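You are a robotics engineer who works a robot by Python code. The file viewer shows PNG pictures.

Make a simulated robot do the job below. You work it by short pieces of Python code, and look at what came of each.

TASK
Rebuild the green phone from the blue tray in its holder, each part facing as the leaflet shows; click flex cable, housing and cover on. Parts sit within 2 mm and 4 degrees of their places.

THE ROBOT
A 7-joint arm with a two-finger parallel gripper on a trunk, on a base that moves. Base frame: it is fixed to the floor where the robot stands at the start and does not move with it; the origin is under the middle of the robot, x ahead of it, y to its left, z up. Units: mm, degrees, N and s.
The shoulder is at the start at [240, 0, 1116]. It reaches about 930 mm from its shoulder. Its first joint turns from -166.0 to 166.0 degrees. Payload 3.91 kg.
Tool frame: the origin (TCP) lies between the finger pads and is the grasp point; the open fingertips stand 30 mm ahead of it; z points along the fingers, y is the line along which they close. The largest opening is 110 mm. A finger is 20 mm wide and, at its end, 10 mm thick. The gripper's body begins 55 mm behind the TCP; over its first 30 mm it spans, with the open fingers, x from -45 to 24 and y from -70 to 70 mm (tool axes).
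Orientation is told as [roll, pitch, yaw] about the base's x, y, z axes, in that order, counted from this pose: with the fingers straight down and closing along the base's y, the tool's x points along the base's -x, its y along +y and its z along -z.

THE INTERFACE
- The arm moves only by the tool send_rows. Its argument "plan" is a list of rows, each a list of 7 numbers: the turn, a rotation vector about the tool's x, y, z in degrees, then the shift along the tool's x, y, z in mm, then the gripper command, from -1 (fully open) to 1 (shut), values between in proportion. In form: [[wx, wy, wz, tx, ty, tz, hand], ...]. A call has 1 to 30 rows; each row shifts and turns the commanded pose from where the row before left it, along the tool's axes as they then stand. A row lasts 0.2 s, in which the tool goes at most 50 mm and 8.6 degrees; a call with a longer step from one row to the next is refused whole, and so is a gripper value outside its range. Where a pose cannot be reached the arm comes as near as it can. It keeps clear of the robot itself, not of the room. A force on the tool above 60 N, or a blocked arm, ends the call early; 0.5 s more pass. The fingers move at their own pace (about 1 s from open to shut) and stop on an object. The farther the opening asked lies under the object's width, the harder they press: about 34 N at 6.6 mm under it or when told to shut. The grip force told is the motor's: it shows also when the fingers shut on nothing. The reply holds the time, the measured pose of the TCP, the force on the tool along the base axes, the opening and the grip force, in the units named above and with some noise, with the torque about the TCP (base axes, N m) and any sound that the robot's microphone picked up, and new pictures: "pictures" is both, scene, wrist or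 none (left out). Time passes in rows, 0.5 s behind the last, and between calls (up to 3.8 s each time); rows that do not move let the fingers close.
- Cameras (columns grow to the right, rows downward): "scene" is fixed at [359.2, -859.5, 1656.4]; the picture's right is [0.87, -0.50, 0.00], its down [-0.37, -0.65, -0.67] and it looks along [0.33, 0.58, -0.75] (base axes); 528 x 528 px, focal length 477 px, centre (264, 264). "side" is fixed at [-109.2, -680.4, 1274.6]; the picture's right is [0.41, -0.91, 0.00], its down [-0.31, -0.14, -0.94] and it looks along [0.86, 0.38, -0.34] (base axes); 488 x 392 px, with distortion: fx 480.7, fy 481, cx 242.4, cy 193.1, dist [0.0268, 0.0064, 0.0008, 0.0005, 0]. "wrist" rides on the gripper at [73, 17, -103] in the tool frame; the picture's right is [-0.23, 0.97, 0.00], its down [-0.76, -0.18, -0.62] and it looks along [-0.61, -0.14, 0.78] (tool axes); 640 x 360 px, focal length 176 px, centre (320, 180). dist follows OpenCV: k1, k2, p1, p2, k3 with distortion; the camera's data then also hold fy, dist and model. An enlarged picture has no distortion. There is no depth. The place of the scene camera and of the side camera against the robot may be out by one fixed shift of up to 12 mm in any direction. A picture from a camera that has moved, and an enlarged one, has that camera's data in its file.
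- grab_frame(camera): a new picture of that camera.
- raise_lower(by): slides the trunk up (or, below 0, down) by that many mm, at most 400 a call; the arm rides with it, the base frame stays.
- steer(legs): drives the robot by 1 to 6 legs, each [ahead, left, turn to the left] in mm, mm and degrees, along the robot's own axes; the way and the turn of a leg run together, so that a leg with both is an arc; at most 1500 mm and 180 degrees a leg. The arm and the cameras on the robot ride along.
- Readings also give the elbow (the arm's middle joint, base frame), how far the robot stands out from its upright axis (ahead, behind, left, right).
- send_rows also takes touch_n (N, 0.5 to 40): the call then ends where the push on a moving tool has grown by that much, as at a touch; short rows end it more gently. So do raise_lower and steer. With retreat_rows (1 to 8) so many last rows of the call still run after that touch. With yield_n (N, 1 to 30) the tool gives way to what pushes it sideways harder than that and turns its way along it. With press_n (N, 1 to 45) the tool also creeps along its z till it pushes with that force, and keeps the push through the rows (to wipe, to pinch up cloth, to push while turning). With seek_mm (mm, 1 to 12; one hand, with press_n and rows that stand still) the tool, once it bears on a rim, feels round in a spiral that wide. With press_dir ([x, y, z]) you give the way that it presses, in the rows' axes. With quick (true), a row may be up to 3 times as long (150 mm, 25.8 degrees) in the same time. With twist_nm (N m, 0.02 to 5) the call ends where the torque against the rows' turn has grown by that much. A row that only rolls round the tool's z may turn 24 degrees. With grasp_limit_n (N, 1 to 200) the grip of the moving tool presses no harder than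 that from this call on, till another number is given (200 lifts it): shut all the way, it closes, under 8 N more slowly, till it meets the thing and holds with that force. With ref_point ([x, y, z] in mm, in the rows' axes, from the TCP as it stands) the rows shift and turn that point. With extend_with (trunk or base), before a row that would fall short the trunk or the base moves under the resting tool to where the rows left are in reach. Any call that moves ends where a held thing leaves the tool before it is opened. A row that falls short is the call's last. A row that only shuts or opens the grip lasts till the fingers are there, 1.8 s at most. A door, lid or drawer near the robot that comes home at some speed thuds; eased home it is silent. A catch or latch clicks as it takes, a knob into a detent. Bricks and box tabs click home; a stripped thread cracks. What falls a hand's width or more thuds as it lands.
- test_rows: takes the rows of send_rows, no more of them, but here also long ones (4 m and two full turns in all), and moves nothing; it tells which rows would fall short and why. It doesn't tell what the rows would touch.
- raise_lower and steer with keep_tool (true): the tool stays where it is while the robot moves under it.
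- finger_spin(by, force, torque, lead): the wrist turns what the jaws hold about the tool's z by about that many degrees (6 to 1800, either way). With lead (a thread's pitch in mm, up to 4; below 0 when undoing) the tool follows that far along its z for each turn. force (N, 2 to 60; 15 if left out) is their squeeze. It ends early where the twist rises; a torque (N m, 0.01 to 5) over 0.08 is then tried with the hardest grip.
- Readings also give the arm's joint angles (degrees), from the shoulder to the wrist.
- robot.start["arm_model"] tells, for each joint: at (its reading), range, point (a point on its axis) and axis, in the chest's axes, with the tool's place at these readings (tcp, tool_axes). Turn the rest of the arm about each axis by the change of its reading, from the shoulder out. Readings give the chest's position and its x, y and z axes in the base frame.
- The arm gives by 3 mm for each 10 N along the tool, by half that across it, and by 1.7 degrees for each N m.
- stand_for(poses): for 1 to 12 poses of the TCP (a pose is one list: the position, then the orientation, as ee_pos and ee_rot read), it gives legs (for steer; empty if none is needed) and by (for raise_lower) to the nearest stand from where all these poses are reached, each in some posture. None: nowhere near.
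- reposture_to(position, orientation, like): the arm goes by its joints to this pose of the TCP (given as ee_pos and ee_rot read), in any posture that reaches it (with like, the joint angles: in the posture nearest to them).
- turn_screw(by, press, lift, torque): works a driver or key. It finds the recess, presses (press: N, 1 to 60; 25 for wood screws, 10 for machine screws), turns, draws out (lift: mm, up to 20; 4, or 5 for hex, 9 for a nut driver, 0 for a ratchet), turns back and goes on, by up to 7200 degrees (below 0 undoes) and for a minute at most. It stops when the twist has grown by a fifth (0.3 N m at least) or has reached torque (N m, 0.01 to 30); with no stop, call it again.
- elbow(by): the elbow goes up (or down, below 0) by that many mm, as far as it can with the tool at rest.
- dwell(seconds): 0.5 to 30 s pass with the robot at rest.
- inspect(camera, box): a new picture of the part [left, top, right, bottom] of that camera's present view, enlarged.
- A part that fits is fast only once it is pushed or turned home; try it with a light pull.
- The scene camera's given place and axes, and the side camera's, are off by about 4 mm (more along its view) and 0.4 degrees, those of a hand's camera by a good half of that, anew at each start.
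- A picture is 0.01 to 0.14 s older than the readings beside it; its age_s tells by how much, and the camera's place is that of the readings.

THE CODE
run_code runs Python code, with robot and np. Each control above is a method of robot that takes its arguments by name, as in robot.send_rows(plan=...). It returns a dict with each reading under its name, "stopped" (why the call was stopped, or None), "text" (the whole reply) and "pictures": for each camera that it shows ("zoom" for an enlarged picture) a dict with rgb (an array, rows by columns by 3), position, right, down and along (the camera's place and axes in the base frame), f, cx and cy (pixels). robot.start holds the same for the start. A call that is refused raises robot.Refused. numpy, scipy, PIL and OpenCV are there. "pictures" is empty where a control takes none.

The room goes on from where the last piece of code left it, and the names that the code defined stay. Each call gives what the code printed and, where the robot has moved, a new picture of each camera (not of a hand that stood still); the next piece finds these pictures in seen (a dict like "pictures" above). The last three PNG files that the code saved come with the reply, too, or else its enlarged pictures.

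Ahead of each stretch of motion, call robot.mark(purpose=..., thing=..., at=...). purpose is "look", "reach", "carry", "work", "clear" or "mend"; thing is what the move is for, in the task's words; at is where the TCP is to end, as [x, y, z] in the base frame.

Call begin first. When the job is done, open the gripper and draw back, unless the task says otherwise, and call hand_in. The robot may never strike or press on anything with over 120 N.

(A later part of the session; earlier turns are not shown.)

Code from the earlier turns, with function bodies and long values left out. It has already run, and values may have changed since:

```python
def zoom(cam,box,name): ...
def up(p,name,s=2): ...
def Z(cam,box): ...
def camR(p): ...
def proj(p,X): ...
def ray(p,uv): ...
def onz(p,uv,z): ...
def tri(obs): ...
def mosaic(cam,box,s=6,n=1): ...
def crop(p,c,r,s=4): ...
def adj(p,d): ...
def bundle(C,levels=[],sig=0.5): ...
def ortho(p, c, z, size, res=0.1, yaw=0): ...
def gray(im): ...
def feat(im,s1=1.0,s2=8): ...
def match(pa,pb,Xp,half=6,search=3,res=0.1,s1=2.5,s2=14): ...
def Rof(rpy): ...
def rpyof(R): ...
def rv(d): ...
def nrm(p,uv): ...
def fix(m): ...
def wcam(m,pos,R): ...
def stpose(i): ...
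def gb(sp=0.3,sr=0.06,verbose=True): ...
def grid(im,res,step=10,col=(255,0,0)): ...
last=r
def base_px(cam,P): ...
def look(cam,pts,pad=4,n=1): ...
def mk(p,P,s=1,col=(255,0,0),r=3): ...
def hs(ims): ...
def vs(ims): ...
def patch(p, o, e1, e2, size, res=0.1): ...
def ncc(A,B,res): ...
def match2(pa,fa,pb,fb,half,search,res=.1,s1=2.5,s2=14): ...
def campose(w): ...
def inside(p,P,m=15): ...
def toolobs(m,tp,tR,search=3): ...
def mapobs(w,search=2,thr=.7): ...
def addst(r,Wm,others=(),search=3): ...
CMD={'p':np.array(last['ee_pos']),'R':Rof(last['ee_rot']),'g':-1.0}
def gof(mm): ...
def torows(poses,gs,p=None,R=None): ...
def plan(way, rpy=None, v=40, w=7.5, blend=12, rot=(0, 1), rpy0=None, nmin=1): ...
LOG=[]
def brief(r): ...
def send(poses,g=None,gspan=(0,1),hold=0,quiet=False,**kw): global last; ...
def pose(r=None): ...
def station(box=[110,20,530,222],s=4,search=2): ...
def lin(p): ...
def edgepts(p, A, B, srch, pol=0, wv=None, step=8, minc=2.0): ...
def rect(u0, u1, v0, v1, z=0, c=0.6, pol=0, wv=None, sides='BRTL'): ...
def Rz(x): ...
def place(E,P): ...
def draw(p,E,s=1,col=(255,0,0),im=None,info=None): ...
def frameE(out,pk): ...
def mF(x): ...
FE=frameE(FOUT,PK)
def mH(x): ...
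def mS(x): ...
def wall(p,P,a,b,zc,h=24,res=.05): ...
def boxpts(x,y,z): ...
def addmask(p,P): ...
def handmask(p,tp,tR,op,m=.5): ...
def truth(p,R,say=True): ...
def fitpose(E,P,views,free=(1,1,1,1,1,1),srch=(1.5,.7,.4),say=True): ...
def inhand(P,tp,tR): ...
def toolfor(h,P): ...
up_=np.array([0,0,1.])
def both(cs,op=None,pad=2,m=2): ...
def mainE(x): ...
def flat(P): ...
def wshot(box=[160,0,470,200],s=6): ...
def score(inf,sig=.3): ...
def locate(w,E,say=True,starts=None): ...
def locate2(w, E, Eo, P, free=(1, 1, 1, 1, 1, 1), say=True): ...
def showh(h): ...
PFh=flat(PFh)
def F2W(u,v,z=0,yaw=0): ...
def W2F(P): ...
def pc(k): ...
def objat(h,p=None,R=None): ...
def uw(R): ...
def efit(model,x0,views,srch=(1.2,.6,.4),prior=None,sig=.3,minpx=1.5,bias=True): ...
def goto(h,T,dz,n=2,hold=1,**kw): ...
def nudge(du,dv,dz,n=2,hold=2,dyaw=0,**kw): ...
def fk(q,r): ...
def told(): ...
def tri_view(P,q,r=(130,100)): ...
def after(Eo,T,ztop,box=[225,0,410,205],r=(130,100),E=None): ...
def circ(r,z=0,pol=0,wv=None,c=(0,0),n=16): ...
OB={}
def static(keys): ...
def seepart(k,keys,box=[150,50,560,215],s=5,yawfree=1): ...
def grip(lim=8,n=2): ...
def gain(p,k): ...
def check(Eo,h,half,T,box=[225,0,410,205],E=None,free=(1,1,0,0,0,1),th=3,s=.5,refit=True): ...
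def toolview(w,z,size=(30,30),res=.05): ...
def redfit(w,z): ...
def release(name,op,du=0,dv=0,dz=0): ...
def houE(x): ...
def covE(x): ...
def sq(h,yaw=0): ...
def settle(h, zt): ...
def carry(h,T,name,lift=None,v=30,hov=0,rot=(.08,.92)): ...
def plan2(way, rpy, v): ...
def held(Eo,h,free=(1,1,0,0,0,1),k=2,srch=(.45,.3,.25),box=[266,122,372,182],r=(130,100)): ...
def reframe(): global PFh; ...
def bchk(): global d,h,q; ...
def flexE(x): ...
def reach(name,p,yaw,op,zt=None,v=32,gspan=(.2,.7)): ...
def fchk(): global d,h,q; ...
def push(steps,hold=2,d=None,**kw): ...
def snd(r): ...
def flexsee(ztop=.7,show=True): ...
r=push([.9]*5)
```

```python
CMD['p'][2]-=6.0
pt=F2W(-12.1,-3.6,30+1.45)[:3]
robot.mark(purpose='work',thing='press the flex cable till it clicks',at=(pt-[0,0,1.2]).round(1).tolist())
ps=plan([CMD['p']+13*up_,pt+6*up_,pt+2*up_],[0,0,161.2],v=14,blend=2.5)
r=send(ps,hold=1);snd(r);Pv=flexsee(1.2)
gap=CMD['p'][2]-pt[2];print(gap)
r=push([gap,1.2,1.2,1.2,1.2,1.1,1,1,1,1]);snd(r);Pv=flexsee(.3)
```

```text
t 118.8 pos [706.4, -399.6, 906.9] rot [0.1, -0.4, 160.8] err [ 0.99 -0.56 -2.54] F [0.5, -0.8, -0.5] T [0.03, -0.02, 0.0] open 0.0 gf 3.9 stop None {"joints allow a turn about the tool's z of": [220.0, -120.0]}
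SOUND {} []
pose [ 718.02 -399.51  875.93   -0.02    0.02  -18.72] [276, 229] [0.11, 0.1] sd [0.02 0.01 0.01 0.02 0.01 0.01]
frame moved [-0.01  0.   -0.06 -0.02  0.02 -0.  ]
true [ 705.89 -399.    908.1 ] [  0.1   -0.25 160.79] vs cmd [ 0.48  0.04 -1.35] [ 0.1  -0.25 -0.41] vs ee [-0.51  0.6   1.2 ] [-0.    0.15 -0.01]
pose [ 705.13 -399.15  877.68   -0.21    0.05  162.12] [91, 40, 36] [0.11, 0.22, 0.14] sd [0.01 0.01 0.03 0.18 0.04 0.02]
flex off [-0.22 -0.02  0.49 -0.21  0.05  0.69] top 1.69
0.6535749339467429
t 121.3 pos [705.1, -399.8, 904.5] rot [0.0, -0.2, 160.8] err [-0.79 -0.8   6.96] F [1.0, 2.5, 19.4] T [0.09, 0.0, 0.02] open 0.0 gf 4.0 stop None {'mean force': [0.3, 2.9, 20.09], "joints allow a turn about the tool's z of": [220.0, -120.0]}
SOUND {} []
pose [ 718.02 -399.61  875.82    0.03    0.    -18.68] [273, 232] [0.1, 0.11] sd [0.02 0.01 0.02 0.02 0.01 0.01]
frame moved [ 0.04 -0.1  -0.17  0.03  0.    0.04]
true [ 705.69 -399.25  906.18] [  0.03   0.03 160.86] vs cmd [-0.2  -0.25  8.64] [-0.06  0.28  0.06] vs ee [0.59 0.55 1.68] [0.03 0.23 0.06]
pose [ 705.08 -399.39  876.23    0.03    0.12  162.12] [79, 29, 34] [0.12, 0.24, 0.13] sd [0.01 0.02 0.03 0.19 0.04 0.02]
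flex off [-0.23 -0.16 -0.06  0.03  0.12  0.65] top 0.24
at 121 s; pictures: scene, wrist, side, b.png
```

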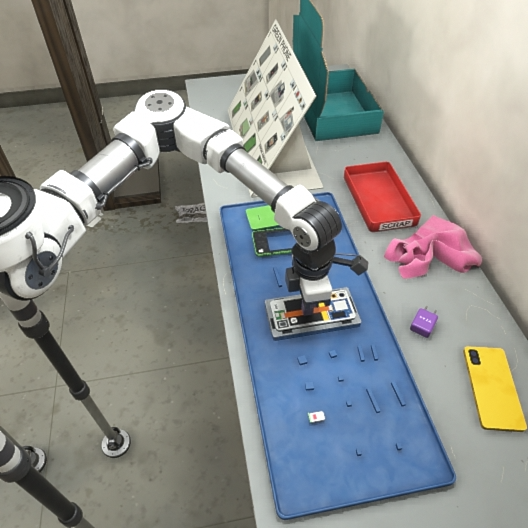

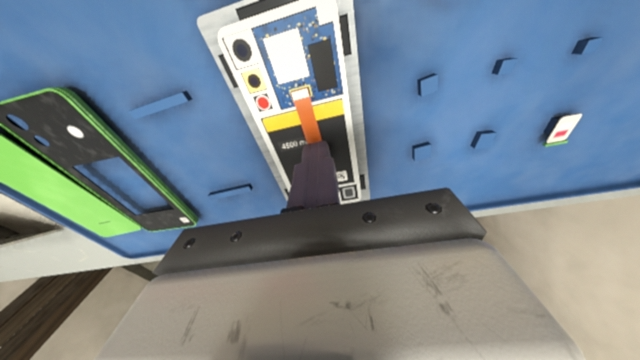

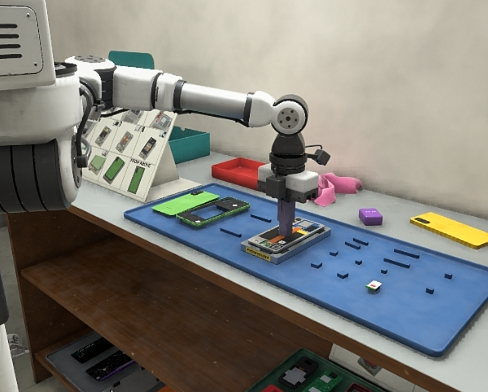

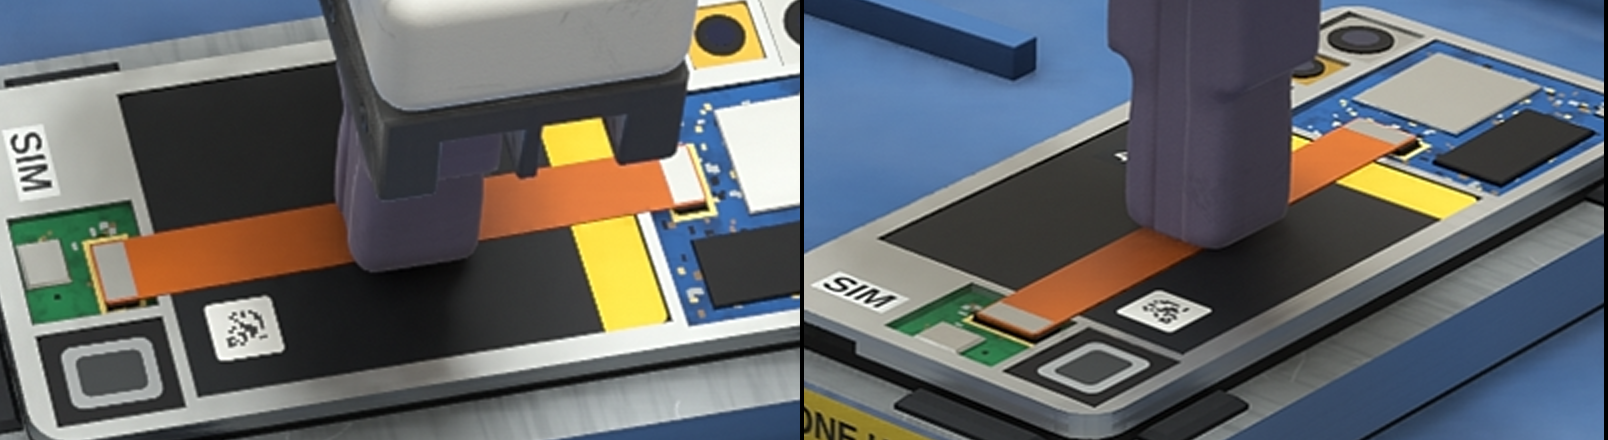

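```python
r=push([1.1]*4,hold=3);snd(r);Pv=flexsee(.3)
```

```text
t 122.8 pos [705.1, -400.1, 904.3] rot [-0.1, -0.1, 160.8] err [-0.59 -0.85  2.52] F [-0.6, 3.4, 28.3] T [0.1, 0.0, 0.01] open 0.0 gf 3.7 stop None {'mean force': [-0.42, 3.32, 28.66], "joints allow a turn about the tool's z of": [220.0, -120.0]}
SOUND {} []
pose [ 718.05 -399.74  875.78    0.04   -0.    -18.62] [273, 231] [0.11, 0.11] sd [0.02 0.01 0.02 0.02 0.01 0.01]
frame moved [ 0.07 -0.11 -0.22  0.04 -0.    0.06]
true [ 705.7  -399.54  906.07] [  0.02   0.14 160.87] vs cmd [ 0.   -0.3   4.29] [-0.01  0.11  0.02] vs ee [0.6  0.56 1.77] [0.12 0.24 0.07]
pose [ 705.13 -399.69  876.16   -0.01    0.13  162.15] [76, 25, 34] [0.09, 0.28, 0.14] sd [0.01 0.02 0.03 0.2  0.04 0.02]
flex off [-0.16 -0.3  -0.14 -0.01  0.13  0.62] top 0.16
at 123 s; pictures: scene, wrist, side, b.png
```

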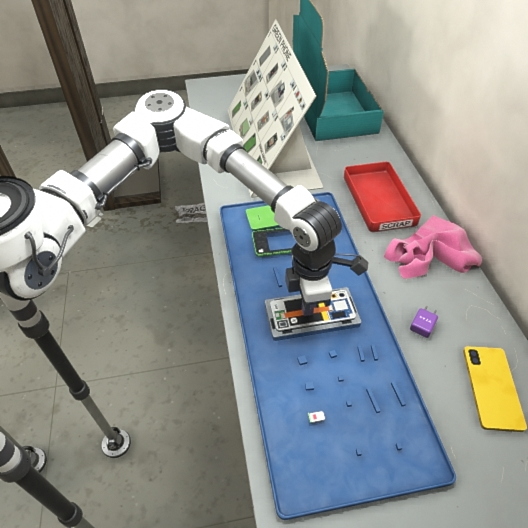

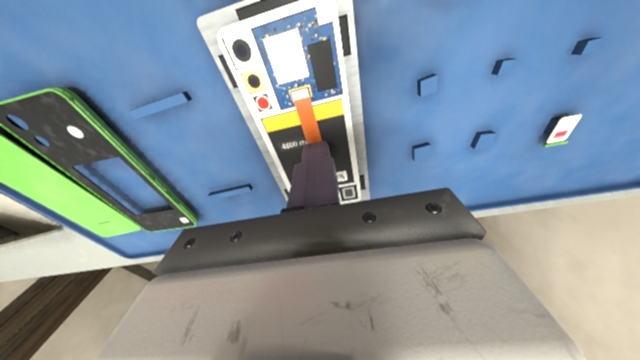

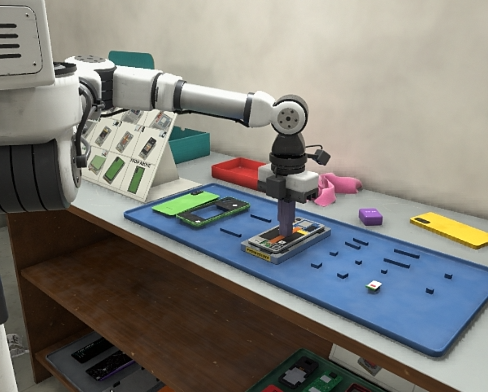

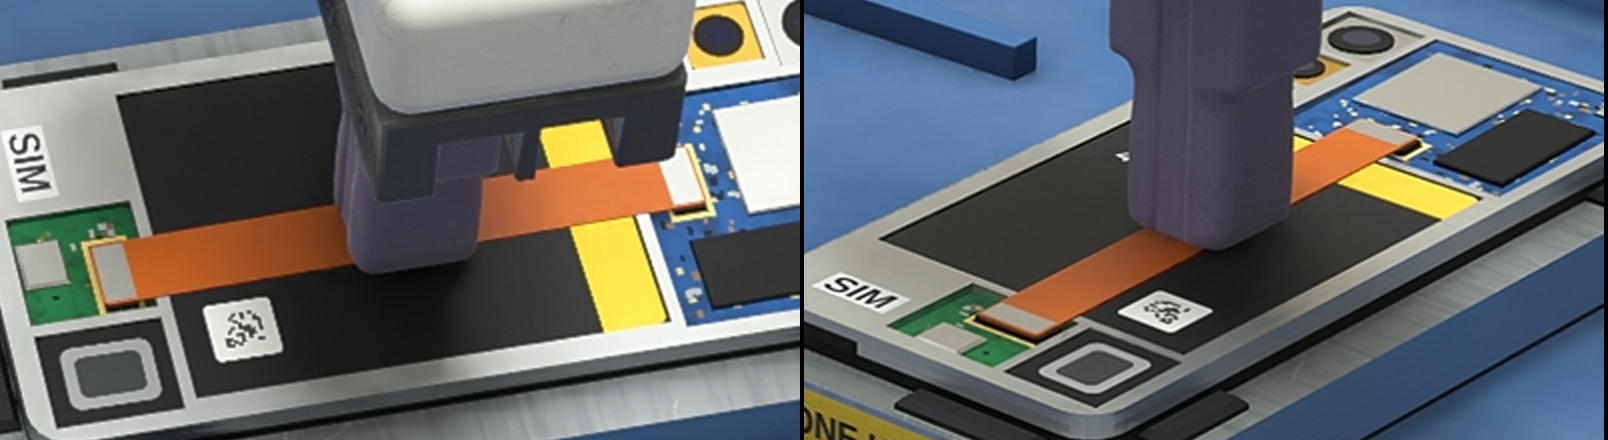

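```python
CMD['p'][2]-=12.0
robot.mark(purpose='mend',thing='flex cable that did not click',at=(CMD['p']+19*up_).round(1).tolist())
r=push([-3,-5,-5,-4,-2],hold=2,g=[1,1,1,1,gof(19),gof(19),gof(19)]);snd(r)
Pv=flexsee(1.0)
d_=look('side',[F2W(-61,-4)[:3],F2W(37,-4)[:3]],8,n=4);w_=wshot([255,60,361,120])
up(hs([gain(crop(d_,proj(d_,F2W(u,-4)[:3]),(40,28),8),1.6)['rgb'] for u in(-61,37)]+[gain(crop(w_,proj(w_,F2W(37,-4)[:3]),(100,75),3),1.6)['rgb']]),'a.png',1)
```

```text
t 124.3 pos [705.3, -399.9, 911.5] rot [0.1, -0.3, 160.8] err [-0.4  -0.36 -1.57] F [-0.1, -1.0, -0.3] T [-0.02, 0.0, 0.01] open 18.9 gf 0.1 stop None {'mean force': [-0.25, -0.04, 0.27], "joints allow a turn about the tool's z of": [220.0, -120.0]}
SOUND {} []
pose [ 718.07 -399.76  875.94   -0.01    0.02  -18.59] [274, 210] [0.11, 0.11] sd [0.02 0.01 0.02 0.02 0.01 0.01]
frame moved [ 0.02 -0.02 -0.06 -0.01  0.02  0.03]
true [ 706.1  -399.45  911.82] [  0.13  -0.28 160.85] vs cmd [ 0.4   0.09 -1.25] [ 0.11 -0.42 -0.02] vs ee [0.8  0.45 0.32] [0.03 0.02 0.05]
pose [ 705.29 -399.77  877.65   -0.05    0.04  161.94] [133, 40, 35] [0.08, 0.2, 0.11] sd [0.01 0.01 0.02 0.16 0.04 0.01]
flex off [-0.   -0.3   0.66 -0.05  0.04  0.38] top 1.66
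at 124 s; pictures: scene, wrist, side, b.png, a.png
```

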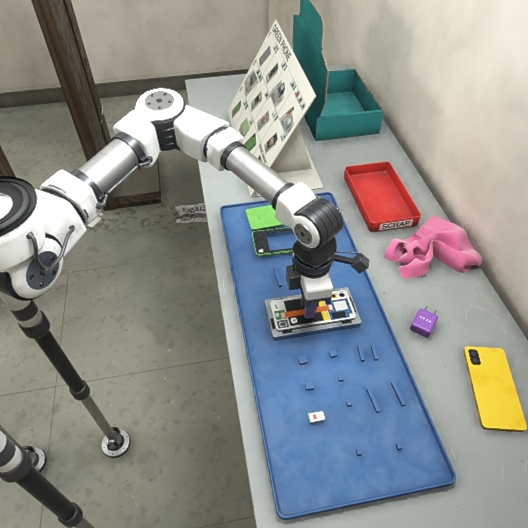

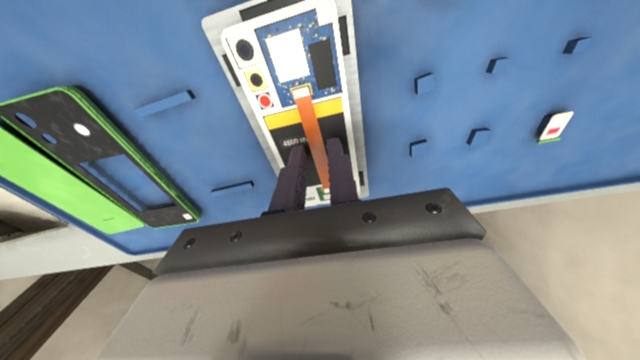

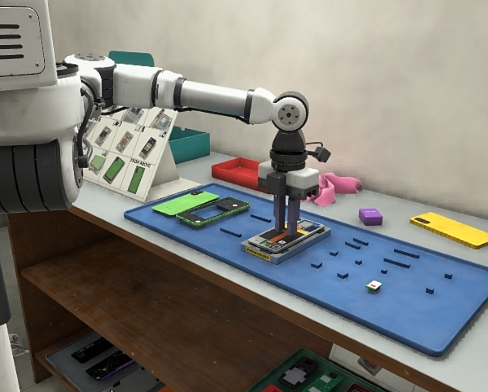

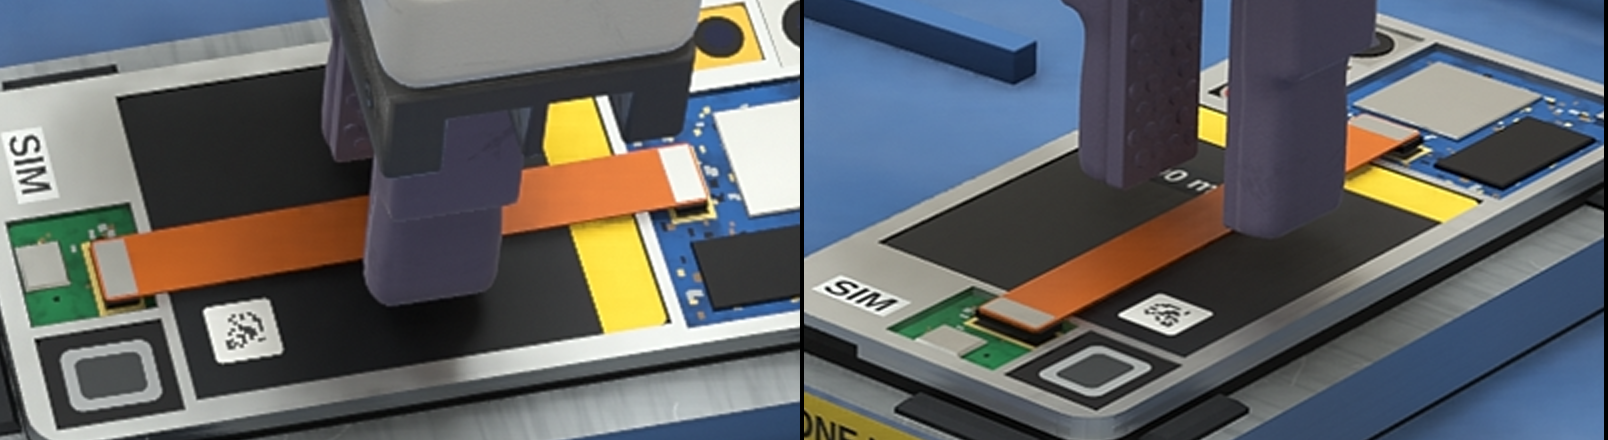

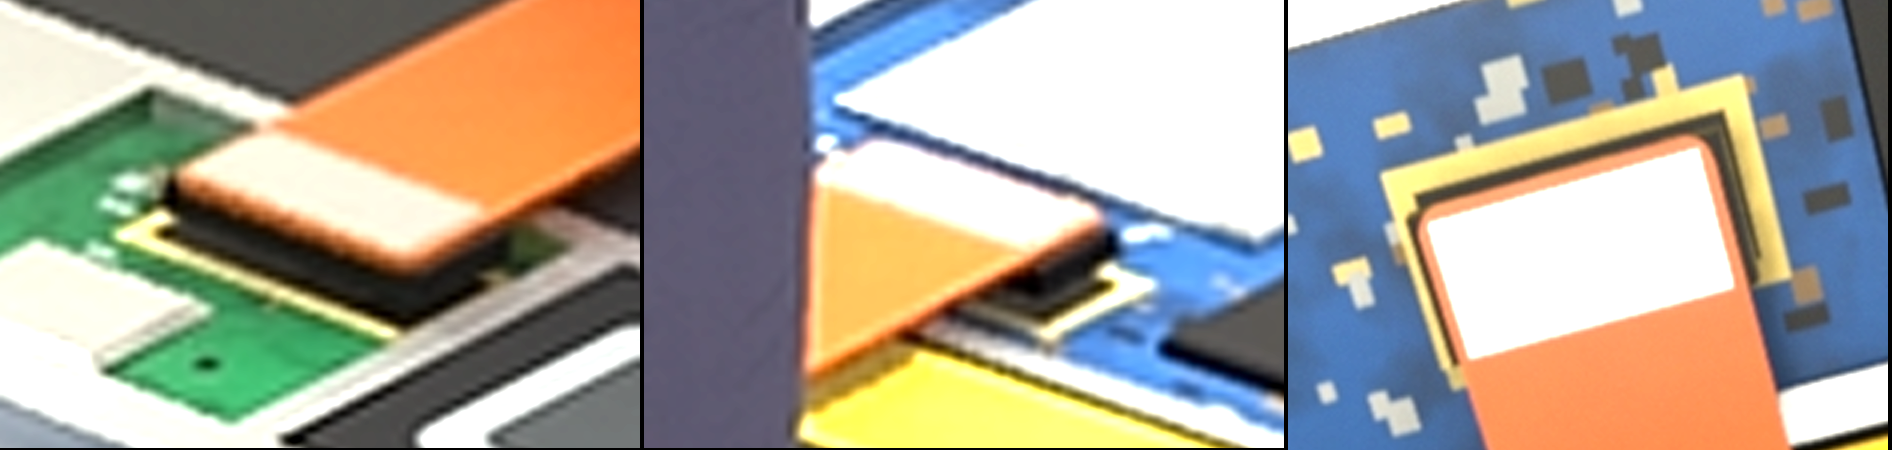

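```python
pt=F2W(-59,-4.2,30+1.65)[:3]
robot.mark(purpose='work',thing='press the flex plug on the green board till it clicks',at=(pt-[0,0,1.2]).round(1).tolist())
ps=plan([pt+5*up_,pt+3*up_],uw(CMD['R']),v=14,blend=1)
r=send(ps,[1.]*(len(ps)+1),hold=1);snd(r)
def flexsee(ztop=.7,show=True):
    v=reframe()
    q=locate(wshot([190,0,400,215]),place(FE,PFh),say=False);truth(q['tp'],q['tR'],False)
    T2=F2W(-12.1,-3.78,ztop,180.15)
    Pv=fitpose(OB['flex']['E'],T2,[q]+v,(1,1,1,.3,1,1),srch=(1,.6,.4),say=False);e=W2F(Pv)-W2F(T2);e[5]=(e[5]+180)%360-180;print('flex off',e,'top',round(Pv[2]-PFh[2],2),'tips',W2F(np.r_[CMD['p'],0,0,0])[:3]-[0,0,30])
    up(hs([crop(m,proj(m,T2[:3]),(200,110),1.7)['rgb'] for m in v]),'b.png',1);return Pv
Pv=flexsee(1.6);gap=CMD['p'][2]-pt[2]
r=push([gap/2,gap/2,1.2,1.2,1.2,1.2,1.2],hold=3);snd(r);Pv=flexsee(.6)
```

```text
t 125.6 pos [660.0, -386.0, 909.0] rot [0.5, -0.3, 161.2] err [-0.81 -1.07 -1.64] F [-0.4, -0.1, -0.8] T [0.0, -0.01, 0.0] open 0.0 gf 0.1 stop None {"joints allow a turn about the tool's z of": [230.0, -110.0]}
SOUND {} []
pose [ 718.06 -399.78  875.95   -0.01    0.02  -18.61] [274, 215] [0.12, 0.08] sd [0.02 0.01 0.02 0.02 0.01 0.01]
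frame moved [ 0.   -0.02 -0.04 -0.01  0.02 -0.02]
flex off [ 0.04 -0.3   0.02  0.58  0.03  0.39] top 1.62 tips [-59.69  -4.07   4.5 ]
t 127.7 pos [660.5, -385.8, 904.6] rot [0.5, -0.1, 161.3] err [ 0.31 -1.21  2.96] F [-0.4, 0.6, 12.1] T [0.03, -0.06, 0.0] open 0.0 gf 0.0 stop None {'mean force': [-0.58, 0.57, 12.1], "joints allow a turn about the tool's z of": [230.0, -110.0]}
SOUND {} []
pose [ 718.09 -399.83  875.9     0.     -0.02  -18.59] [272, 207] [0.1, 0.11] sd [0.02 0.02 0.02 0.02 0.01 0.02]
frame moved [ 0.04 -0.04 -0.1   0.   -0.02  0.02]
flex off [ 0.19 -0.26 -0.21  0.82  0.3   0.48] top 0.39 tips [-59.59  -4.09   0.23]
at 128 s; pictures: scene, wrist, side, b.png
```

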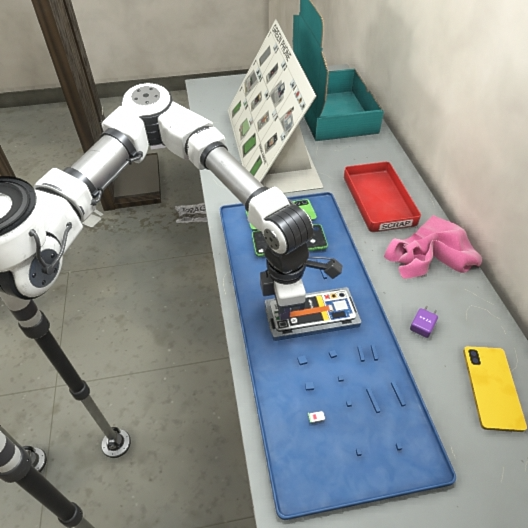

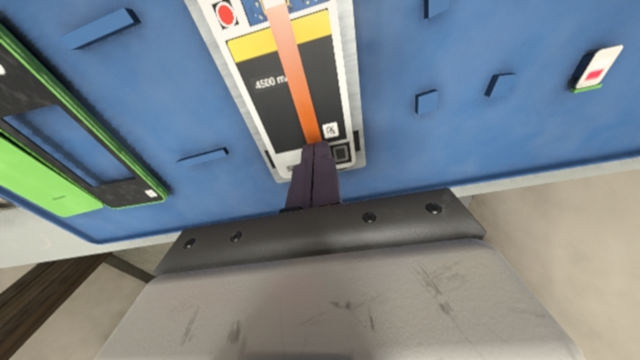

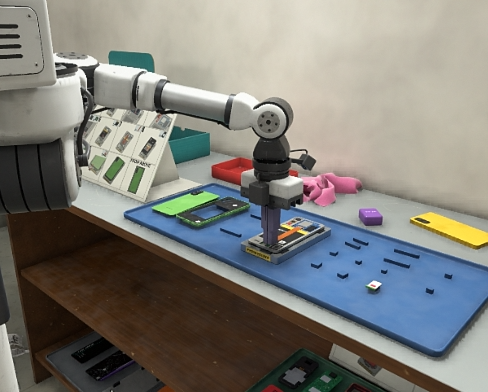

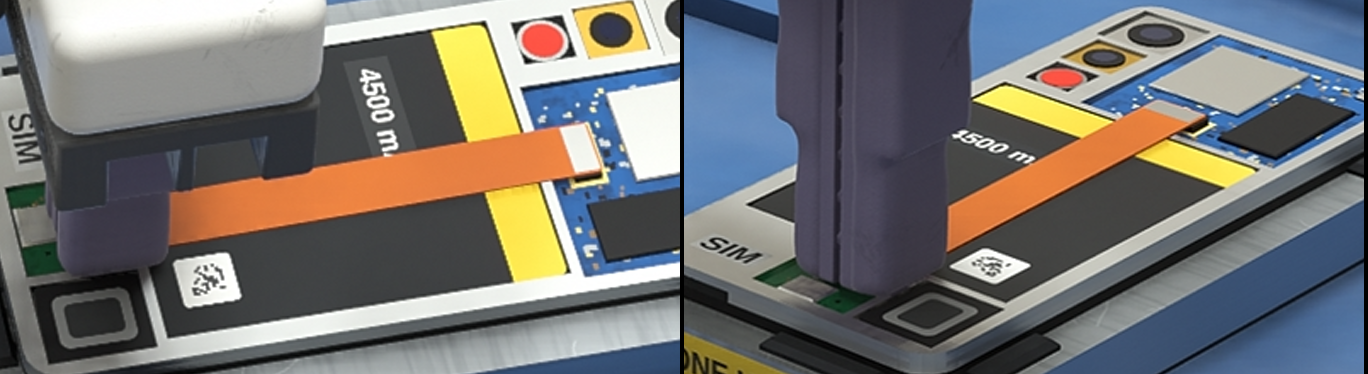

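```python
CMD['p'][2]-=4.8
pt=F2W(-12.1,-3.9,30+1.65)[:3]
robot.mark(purpose='mend',thing='flex cable that did not click',at=(pt-[0,0,1.2]).round(1).tolist())
ps=plan([CMD['p']+12*up_,pt+6*up_,pt+3*up_],[0,0,PFh[5]+180.1],v=14,blend=2.5)
r=send(ps,[1.]*3+[gof(19)]*(len(ps)-2),hold=1);snd(r);Pv=flexsee(1.1)
print(set(k for l in LOG for k in l[2]))
```

```text
t 129.2 pos [704.5, -400.1, 908.3] rot [0.0, -0.3, 161.3] err [-0.88 -0.43 -2.34] F [0.2, -0.3, 0.5] T [-0.03, 0.0, 0.03] open 19.2 gf 0.0 stop None {"joints allow a turn about the tool's z of": [220.0, -120.0]}
SOUND {} []
pose [ 718.11 -399.81  875.93   -0.01    0.02  -18.57] [274, 208] [0.11, 0.11] sd [0.02 0.01 0.02 0.02 0.01 0.01]
frame moved [ 0.01  0.03 -0.06 -0.01  0.02  0.02]
flex off [ 0.47 -0.02  0.54 -0.14 -0.02  0.98] top 1.64 tips [-11.95  -3.36   3.54]
{'robot x, y, heading', 'opening', 'ft_force', 'text', 'joint angles', 'stopped', 'ee_pos', 'time', 'wrist_torque', 'elbow', 'trunk travel left (down, up)', 'mean force', 'gripper_force', 'stands out', "joints allow a turn about the tool's z of", 'chest axes', 'ee_rot', 'chest position'}
at 129 s; pictures: scene, wrist, side, b.png
```

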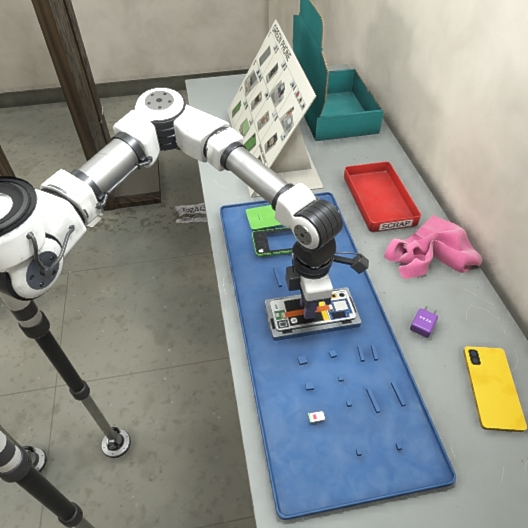

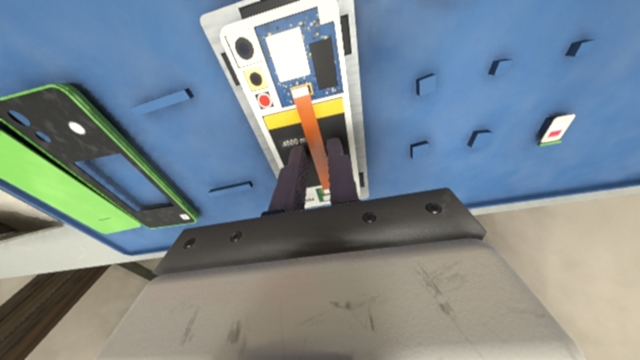

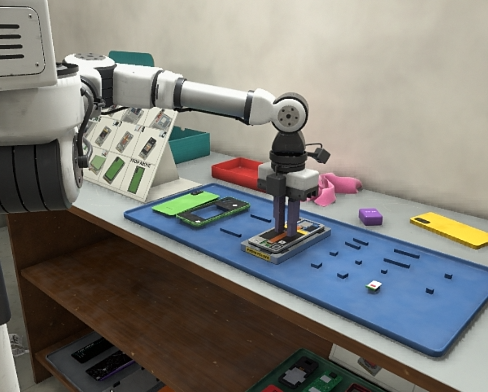

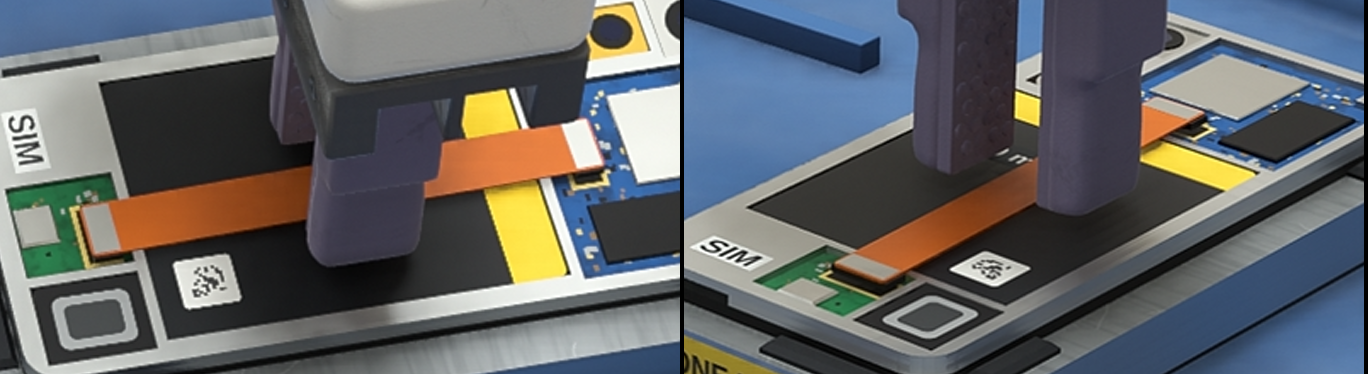

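```python
nudge(0.2,-.4,-2.9,n=2,hold=1)
Pv=flexsee(1.6)
```

```text
t 129.9 pos [704.6, -401.4, 906.6] rot [-0.1, -0.3, 161.2] err [-1.17 -1.77 -0.03] F [-0.1, 0.2, 0.2] T [0.0, 0.03, -0.01] open 19.2 gf 0.0 stop None {"joints allow a turn about the tool's z of": [220.0, -120.0]}
pose [ 718.11 -399.81  875.94   -0.      0.02  -18.57] [263, 199] [0.12, 0.11] sd [0.02 0.01 0.02 0.02 0.01 0.01]
frame moved [-0.   -0.   -0.06 -0.    0.02  0.  ]
flex off [ 0.45 -0.01 -0.01 -0.21 -0.11  1.  ] top 1.59 tips [-12.32  -4.08   1.5 ]
at 130 s; pictures: scene, wrist, side, b.png
```

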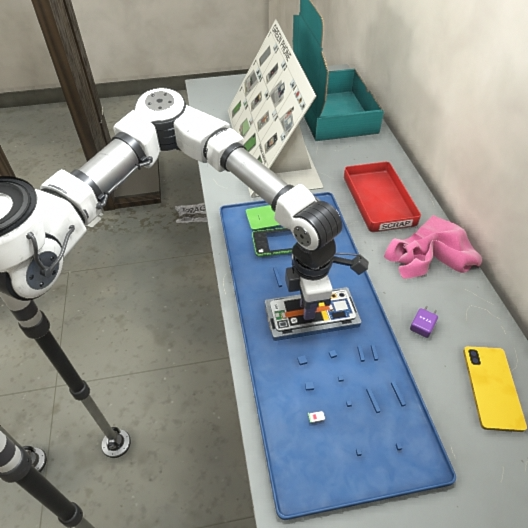

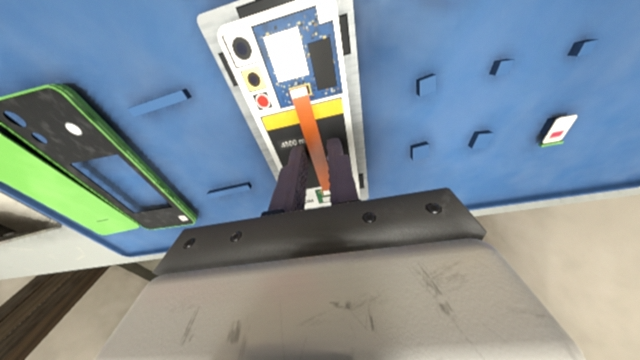

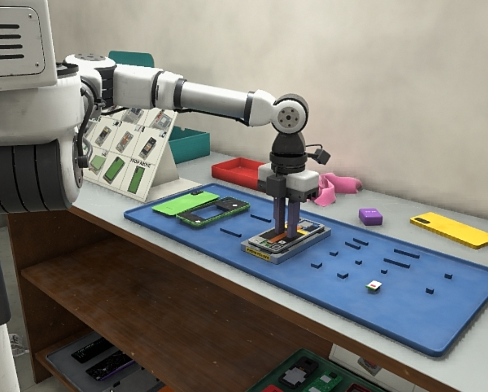

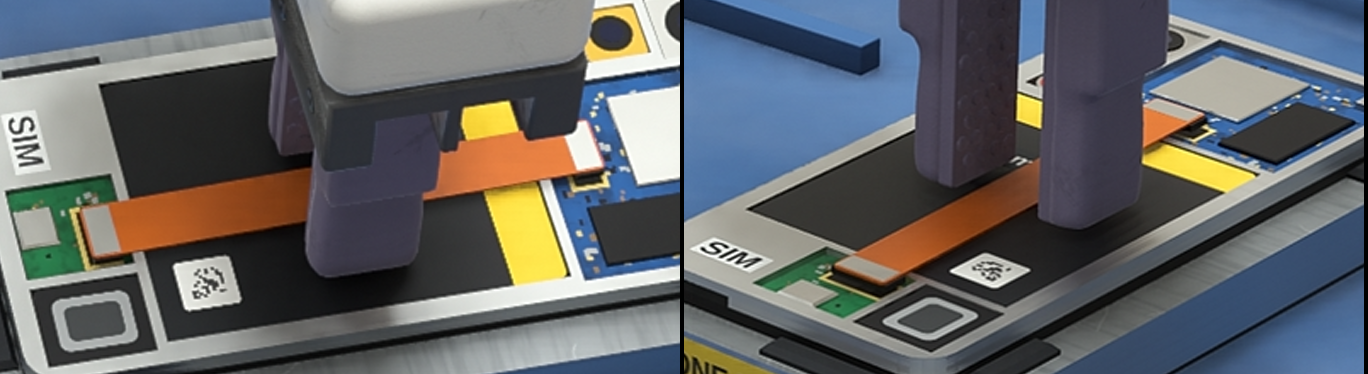

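```python
nudge(0.2,.2,-.9,n=1,hold=1)
Pv=flexsee(1.6);tipz=CMD['p'][2]-30-PFh[2]
if tipz<1.1:
    grip(7);snd(last)
    h=inhand(F2W(-11.65,-3.8,1.64,180),CMD['p'],CMD['R'])
    FB=[266,78,372,212]
    h,im=held(OB['flex']['E'],sq(h),(1,1,0,0,0,1),k=1.5,box=FB,r=(250,420))
    Pv=flexsee(1.6)
```

```text
t 130.7 pos [704.4, -401.0, 905.1] rot [-0.1, -0.3, 161.2] err [-0.99 -1.38 -1.49] F [0.2, -0.5, -0.5] T [0.01, 0.02, 0.0] open 19.2 gf 0.1 stop None {"joints allow a turn about the tool's z of": [220.0, -120.0]}
pose [ 718.11 -399.81  875.94   -0.      0.02  -18.57] [261, 197] [0.12, 0.11] sd [0.02 0.01 0.02 0.02 0.01 0.01]
frame moved [-0.    0.   -0.06 -0.    0.02  0.  ]
flex off [ 0.44 -0.01 -0.04 -0.26 -0.15  1.  ] top 1.56 tips [-11.67  -4.03   0.  ]
t 132.3 pos [704.5, -400.9, 905.3] rot [-0.2, -0.2, 161.4] err [-1.26 -0.99 -0.69] F [0.1, 0.7, 0.1] T [-0.01, 0.0, 0.01] open 11.6 gf 5.3 stop None {'mean force': [-0.01, -0.05, 0.02], "joints allow a turn about the tool's z of": [220.0, -120.0]}
SOUND {} []
99 [111] [0.17] in hand [ 0.22  0.2  28.36] [-0.09  0.23 -0.02]
pose [ 718.11 -399.81  875.94   -0.      0.02  -18.57] [270, 215] [0.11, 0.11] sd [0.02 0.01 0.02 0.02 0.01 0.01]
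frame moved [ 0.    0.   -0.06 -0.    0.02 -0.  ]
flex off [ 0.47 -0.25  0.05  0.07  0.   -0.22] top 1.65 tips [-11.72  -3.96   0.21]
at 132 s; pictures: scene, wrist, side, b.png
```

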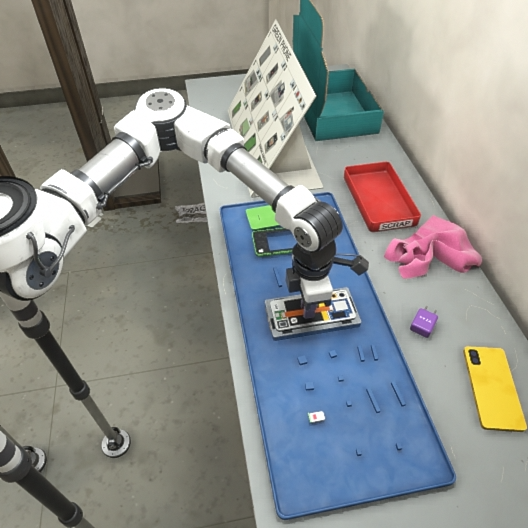

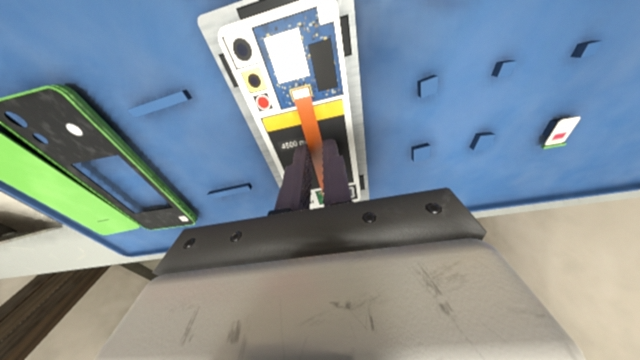

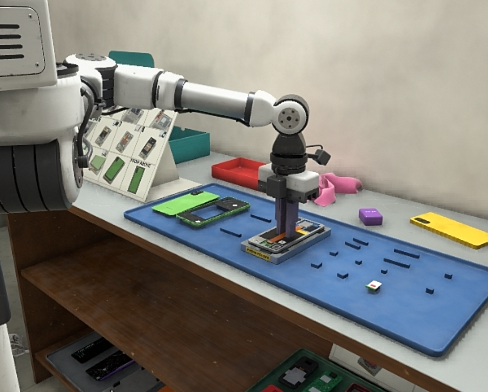

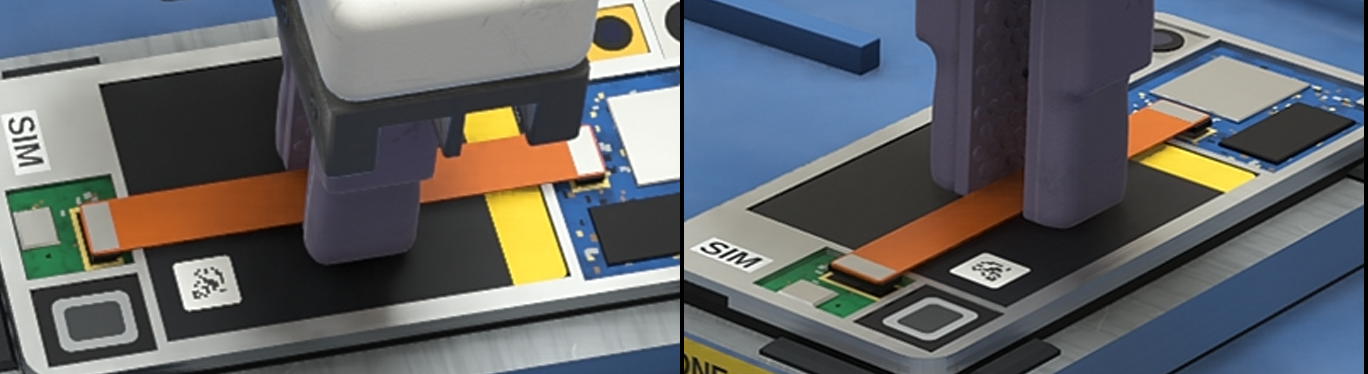

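```python
h=inhand(Pv,CMD['p'],CMD['R']);showh(h)
r=push([-2,-5,-8,-7,-3],hold=1);snd(r)
q=locate(wshot([190,0,400,215]),place(FE,PFh));truth(q['tp'],q['tR']);P=objat(h)
E2=[P[:3]+Rz(P[3:])@[s*48,0,0] for s in(1,-1)]
d_=look('side',E2,8,n=4)
up(hs([gain(crop(d_,proj(d_,e),(40,28),8),1.3)['rgb'] for e in E2]),'a.png',1)
m=mosaic('side',[100,112,181,177],n=6);up(crop(m,(165,170),(85,95),7),'b.png',1)
```

```text
in hand [ 0.16  0.17 28.56] [ 0.28  0.14 -0.02]
t 133.8 pos [706.2, -401.4, 929.4] rot [-0.2, -0.2, 161.4] err [ 0.46 -1.57 -1.8 ] F [0.4, 0.6, -0.2] T [-0.01, 0.0, 0.01] open 11.6 gf 5.5 stop None {"joints allow a turn about the tool's z of": [220.0, -120.0]}
SOUND {} []
loc [731] 603 [0.14] sd [0.02 0.03 0.02 0.03 0.02 0.  ]
true [ 706.12 -399.66  931.16] [ -0.11  -0.1  161.38] vs cmd [ 0.38  0.16 -0.05] [0.1  0.04 0.01] vs ee [-0.08  1.74  1.76] [ 0.09  0.1  -0.02]
at 134 s; pictures: scene, wrist, side, a.png, b.png
```

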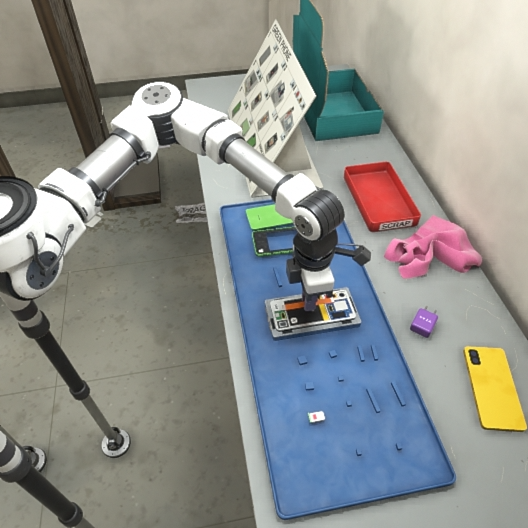

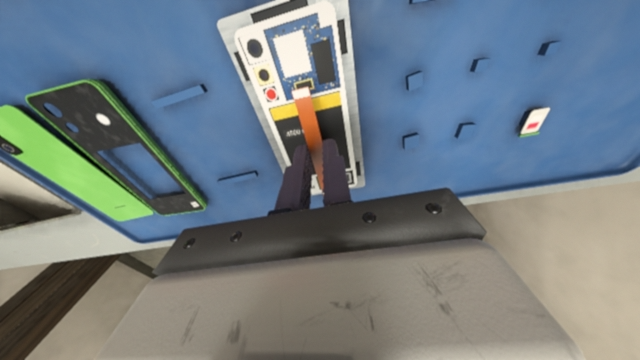

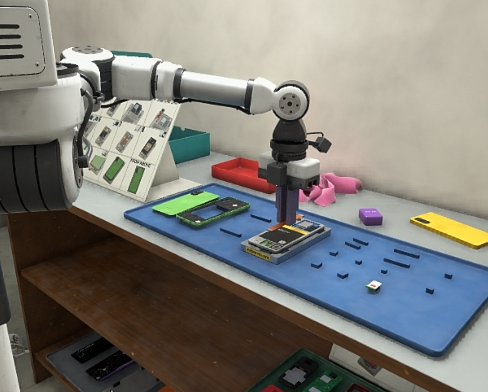

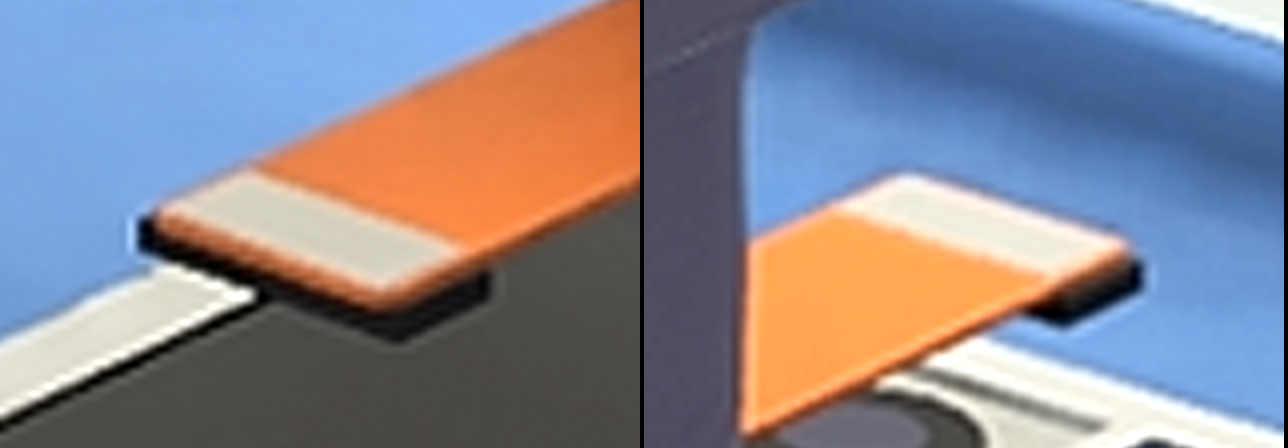

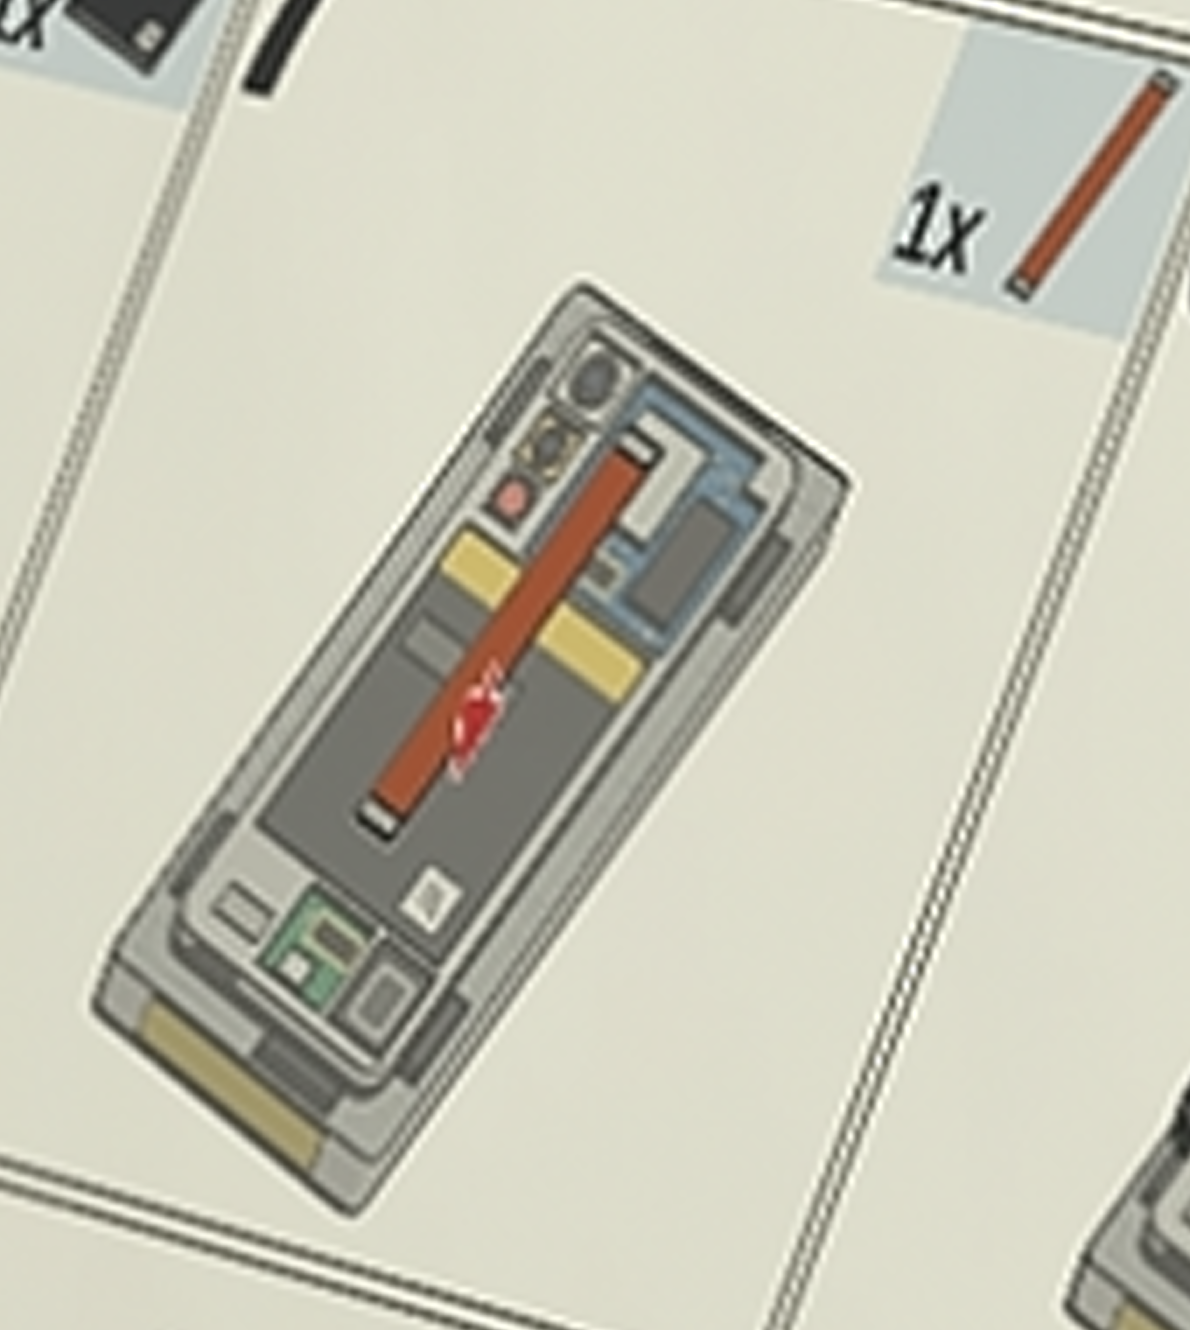

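```python
T=F2W(-12.05,-3.7,1.65,180.05)
d=W2F(objat(h))-W2F(T);p=CMD['p']-Rz(PFh[3:])@d[:3]
robot.mark(purpose='mend',thing='flex cable onto its two sockets',at=p.round(1).tolist())
send(plan([p+2*up_],uw(CMD['R']),v=8),hold=1)
def fchk():
    global h,q,d
    h,im=held(OB['flex']['E'],h,(1,1,0,0,0,1),k=1.5,box=FB,r=(250,420))
    h,q,d=check(OB['flex']['E'],h,(51.6,6.6),T,box=[190,0,400,215],th=2,s=.3,refit=False)
fchk()
nudge(-d[0],-d[1],-d[2]-.2,n=2,hold=2);snd(last)
fchk()
```

```text
t 135.1 pos [704.1, -400.1, 908.4] rot [-0.2, -0.2, 161.4] err [-1.34 -0.77  0.2 ] F [-0.2, -0.6, -1.1] T [0.04, 0.0, -0.02] open 11.6 gf 5.3 stop None {"joints allow a turn about the tool's z of": [220.0, -120.0]}
104 [116] [0.11] in hand [ 0.22  0.17 28.56] [0.28 0.14 0.01]
loc [793] 661 [0.14] sd [0.01 0.02 0.02 0.02 0.02 0.  ]
true [ 705.   -399.38  908.77] [ -0.2   -0.12 161.36] vs cmd [-0.43 -0.06  0.57] [-0.09 -0.02 -0.01] vs ee [0.9  0.72 0.37] [-0.    0.08 -0.04]
OFF [-0.35 -0.14  2.57  0.08  0.02 -0.11] told [ 0.65 -2.67 -1.62  0.03 -0.04  0.07]
t 136.0 pos [705.1, -400.4, 905.5] rot [-0.2, -0.2, 161.4] err [-0.28 -1.04 -0.5 ] F [-0.3, 0.4, 1.1] T [0.0, 0.01, 0.02] open 11.6 gf 5.4 stop None {'mean force': [0.25, -0.1, 0.58], "joints allow a turn about the tool's z of": [220.0, -120.0]}
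SOUND {} []
98 [112] [0.07] in hand [ 0.2   0.17 28.56] [0.28 0.14 0.  ]
loc [799] 666 [0.14] sd [0.01 0.01 0.02 0.02 0.02 0.  ]
true [ 705.52 -399.73  905.85] [ -0.17  -0.1  161.38] vs cmd [ 0.14 -0.37 -0.15] [0.03 0.02 0.02] vs ee [0.42 0.67 0.35] [ 0.03  0.1  -0.02]
OFF [ 0.24 -0.31 -0.35  0.11  0.04 -0.09] told [-0.2  -1.66 -1.36 -0.04 -0.08  0.07]
at 136 s; pictures: scene, wrist, side, a.png
```

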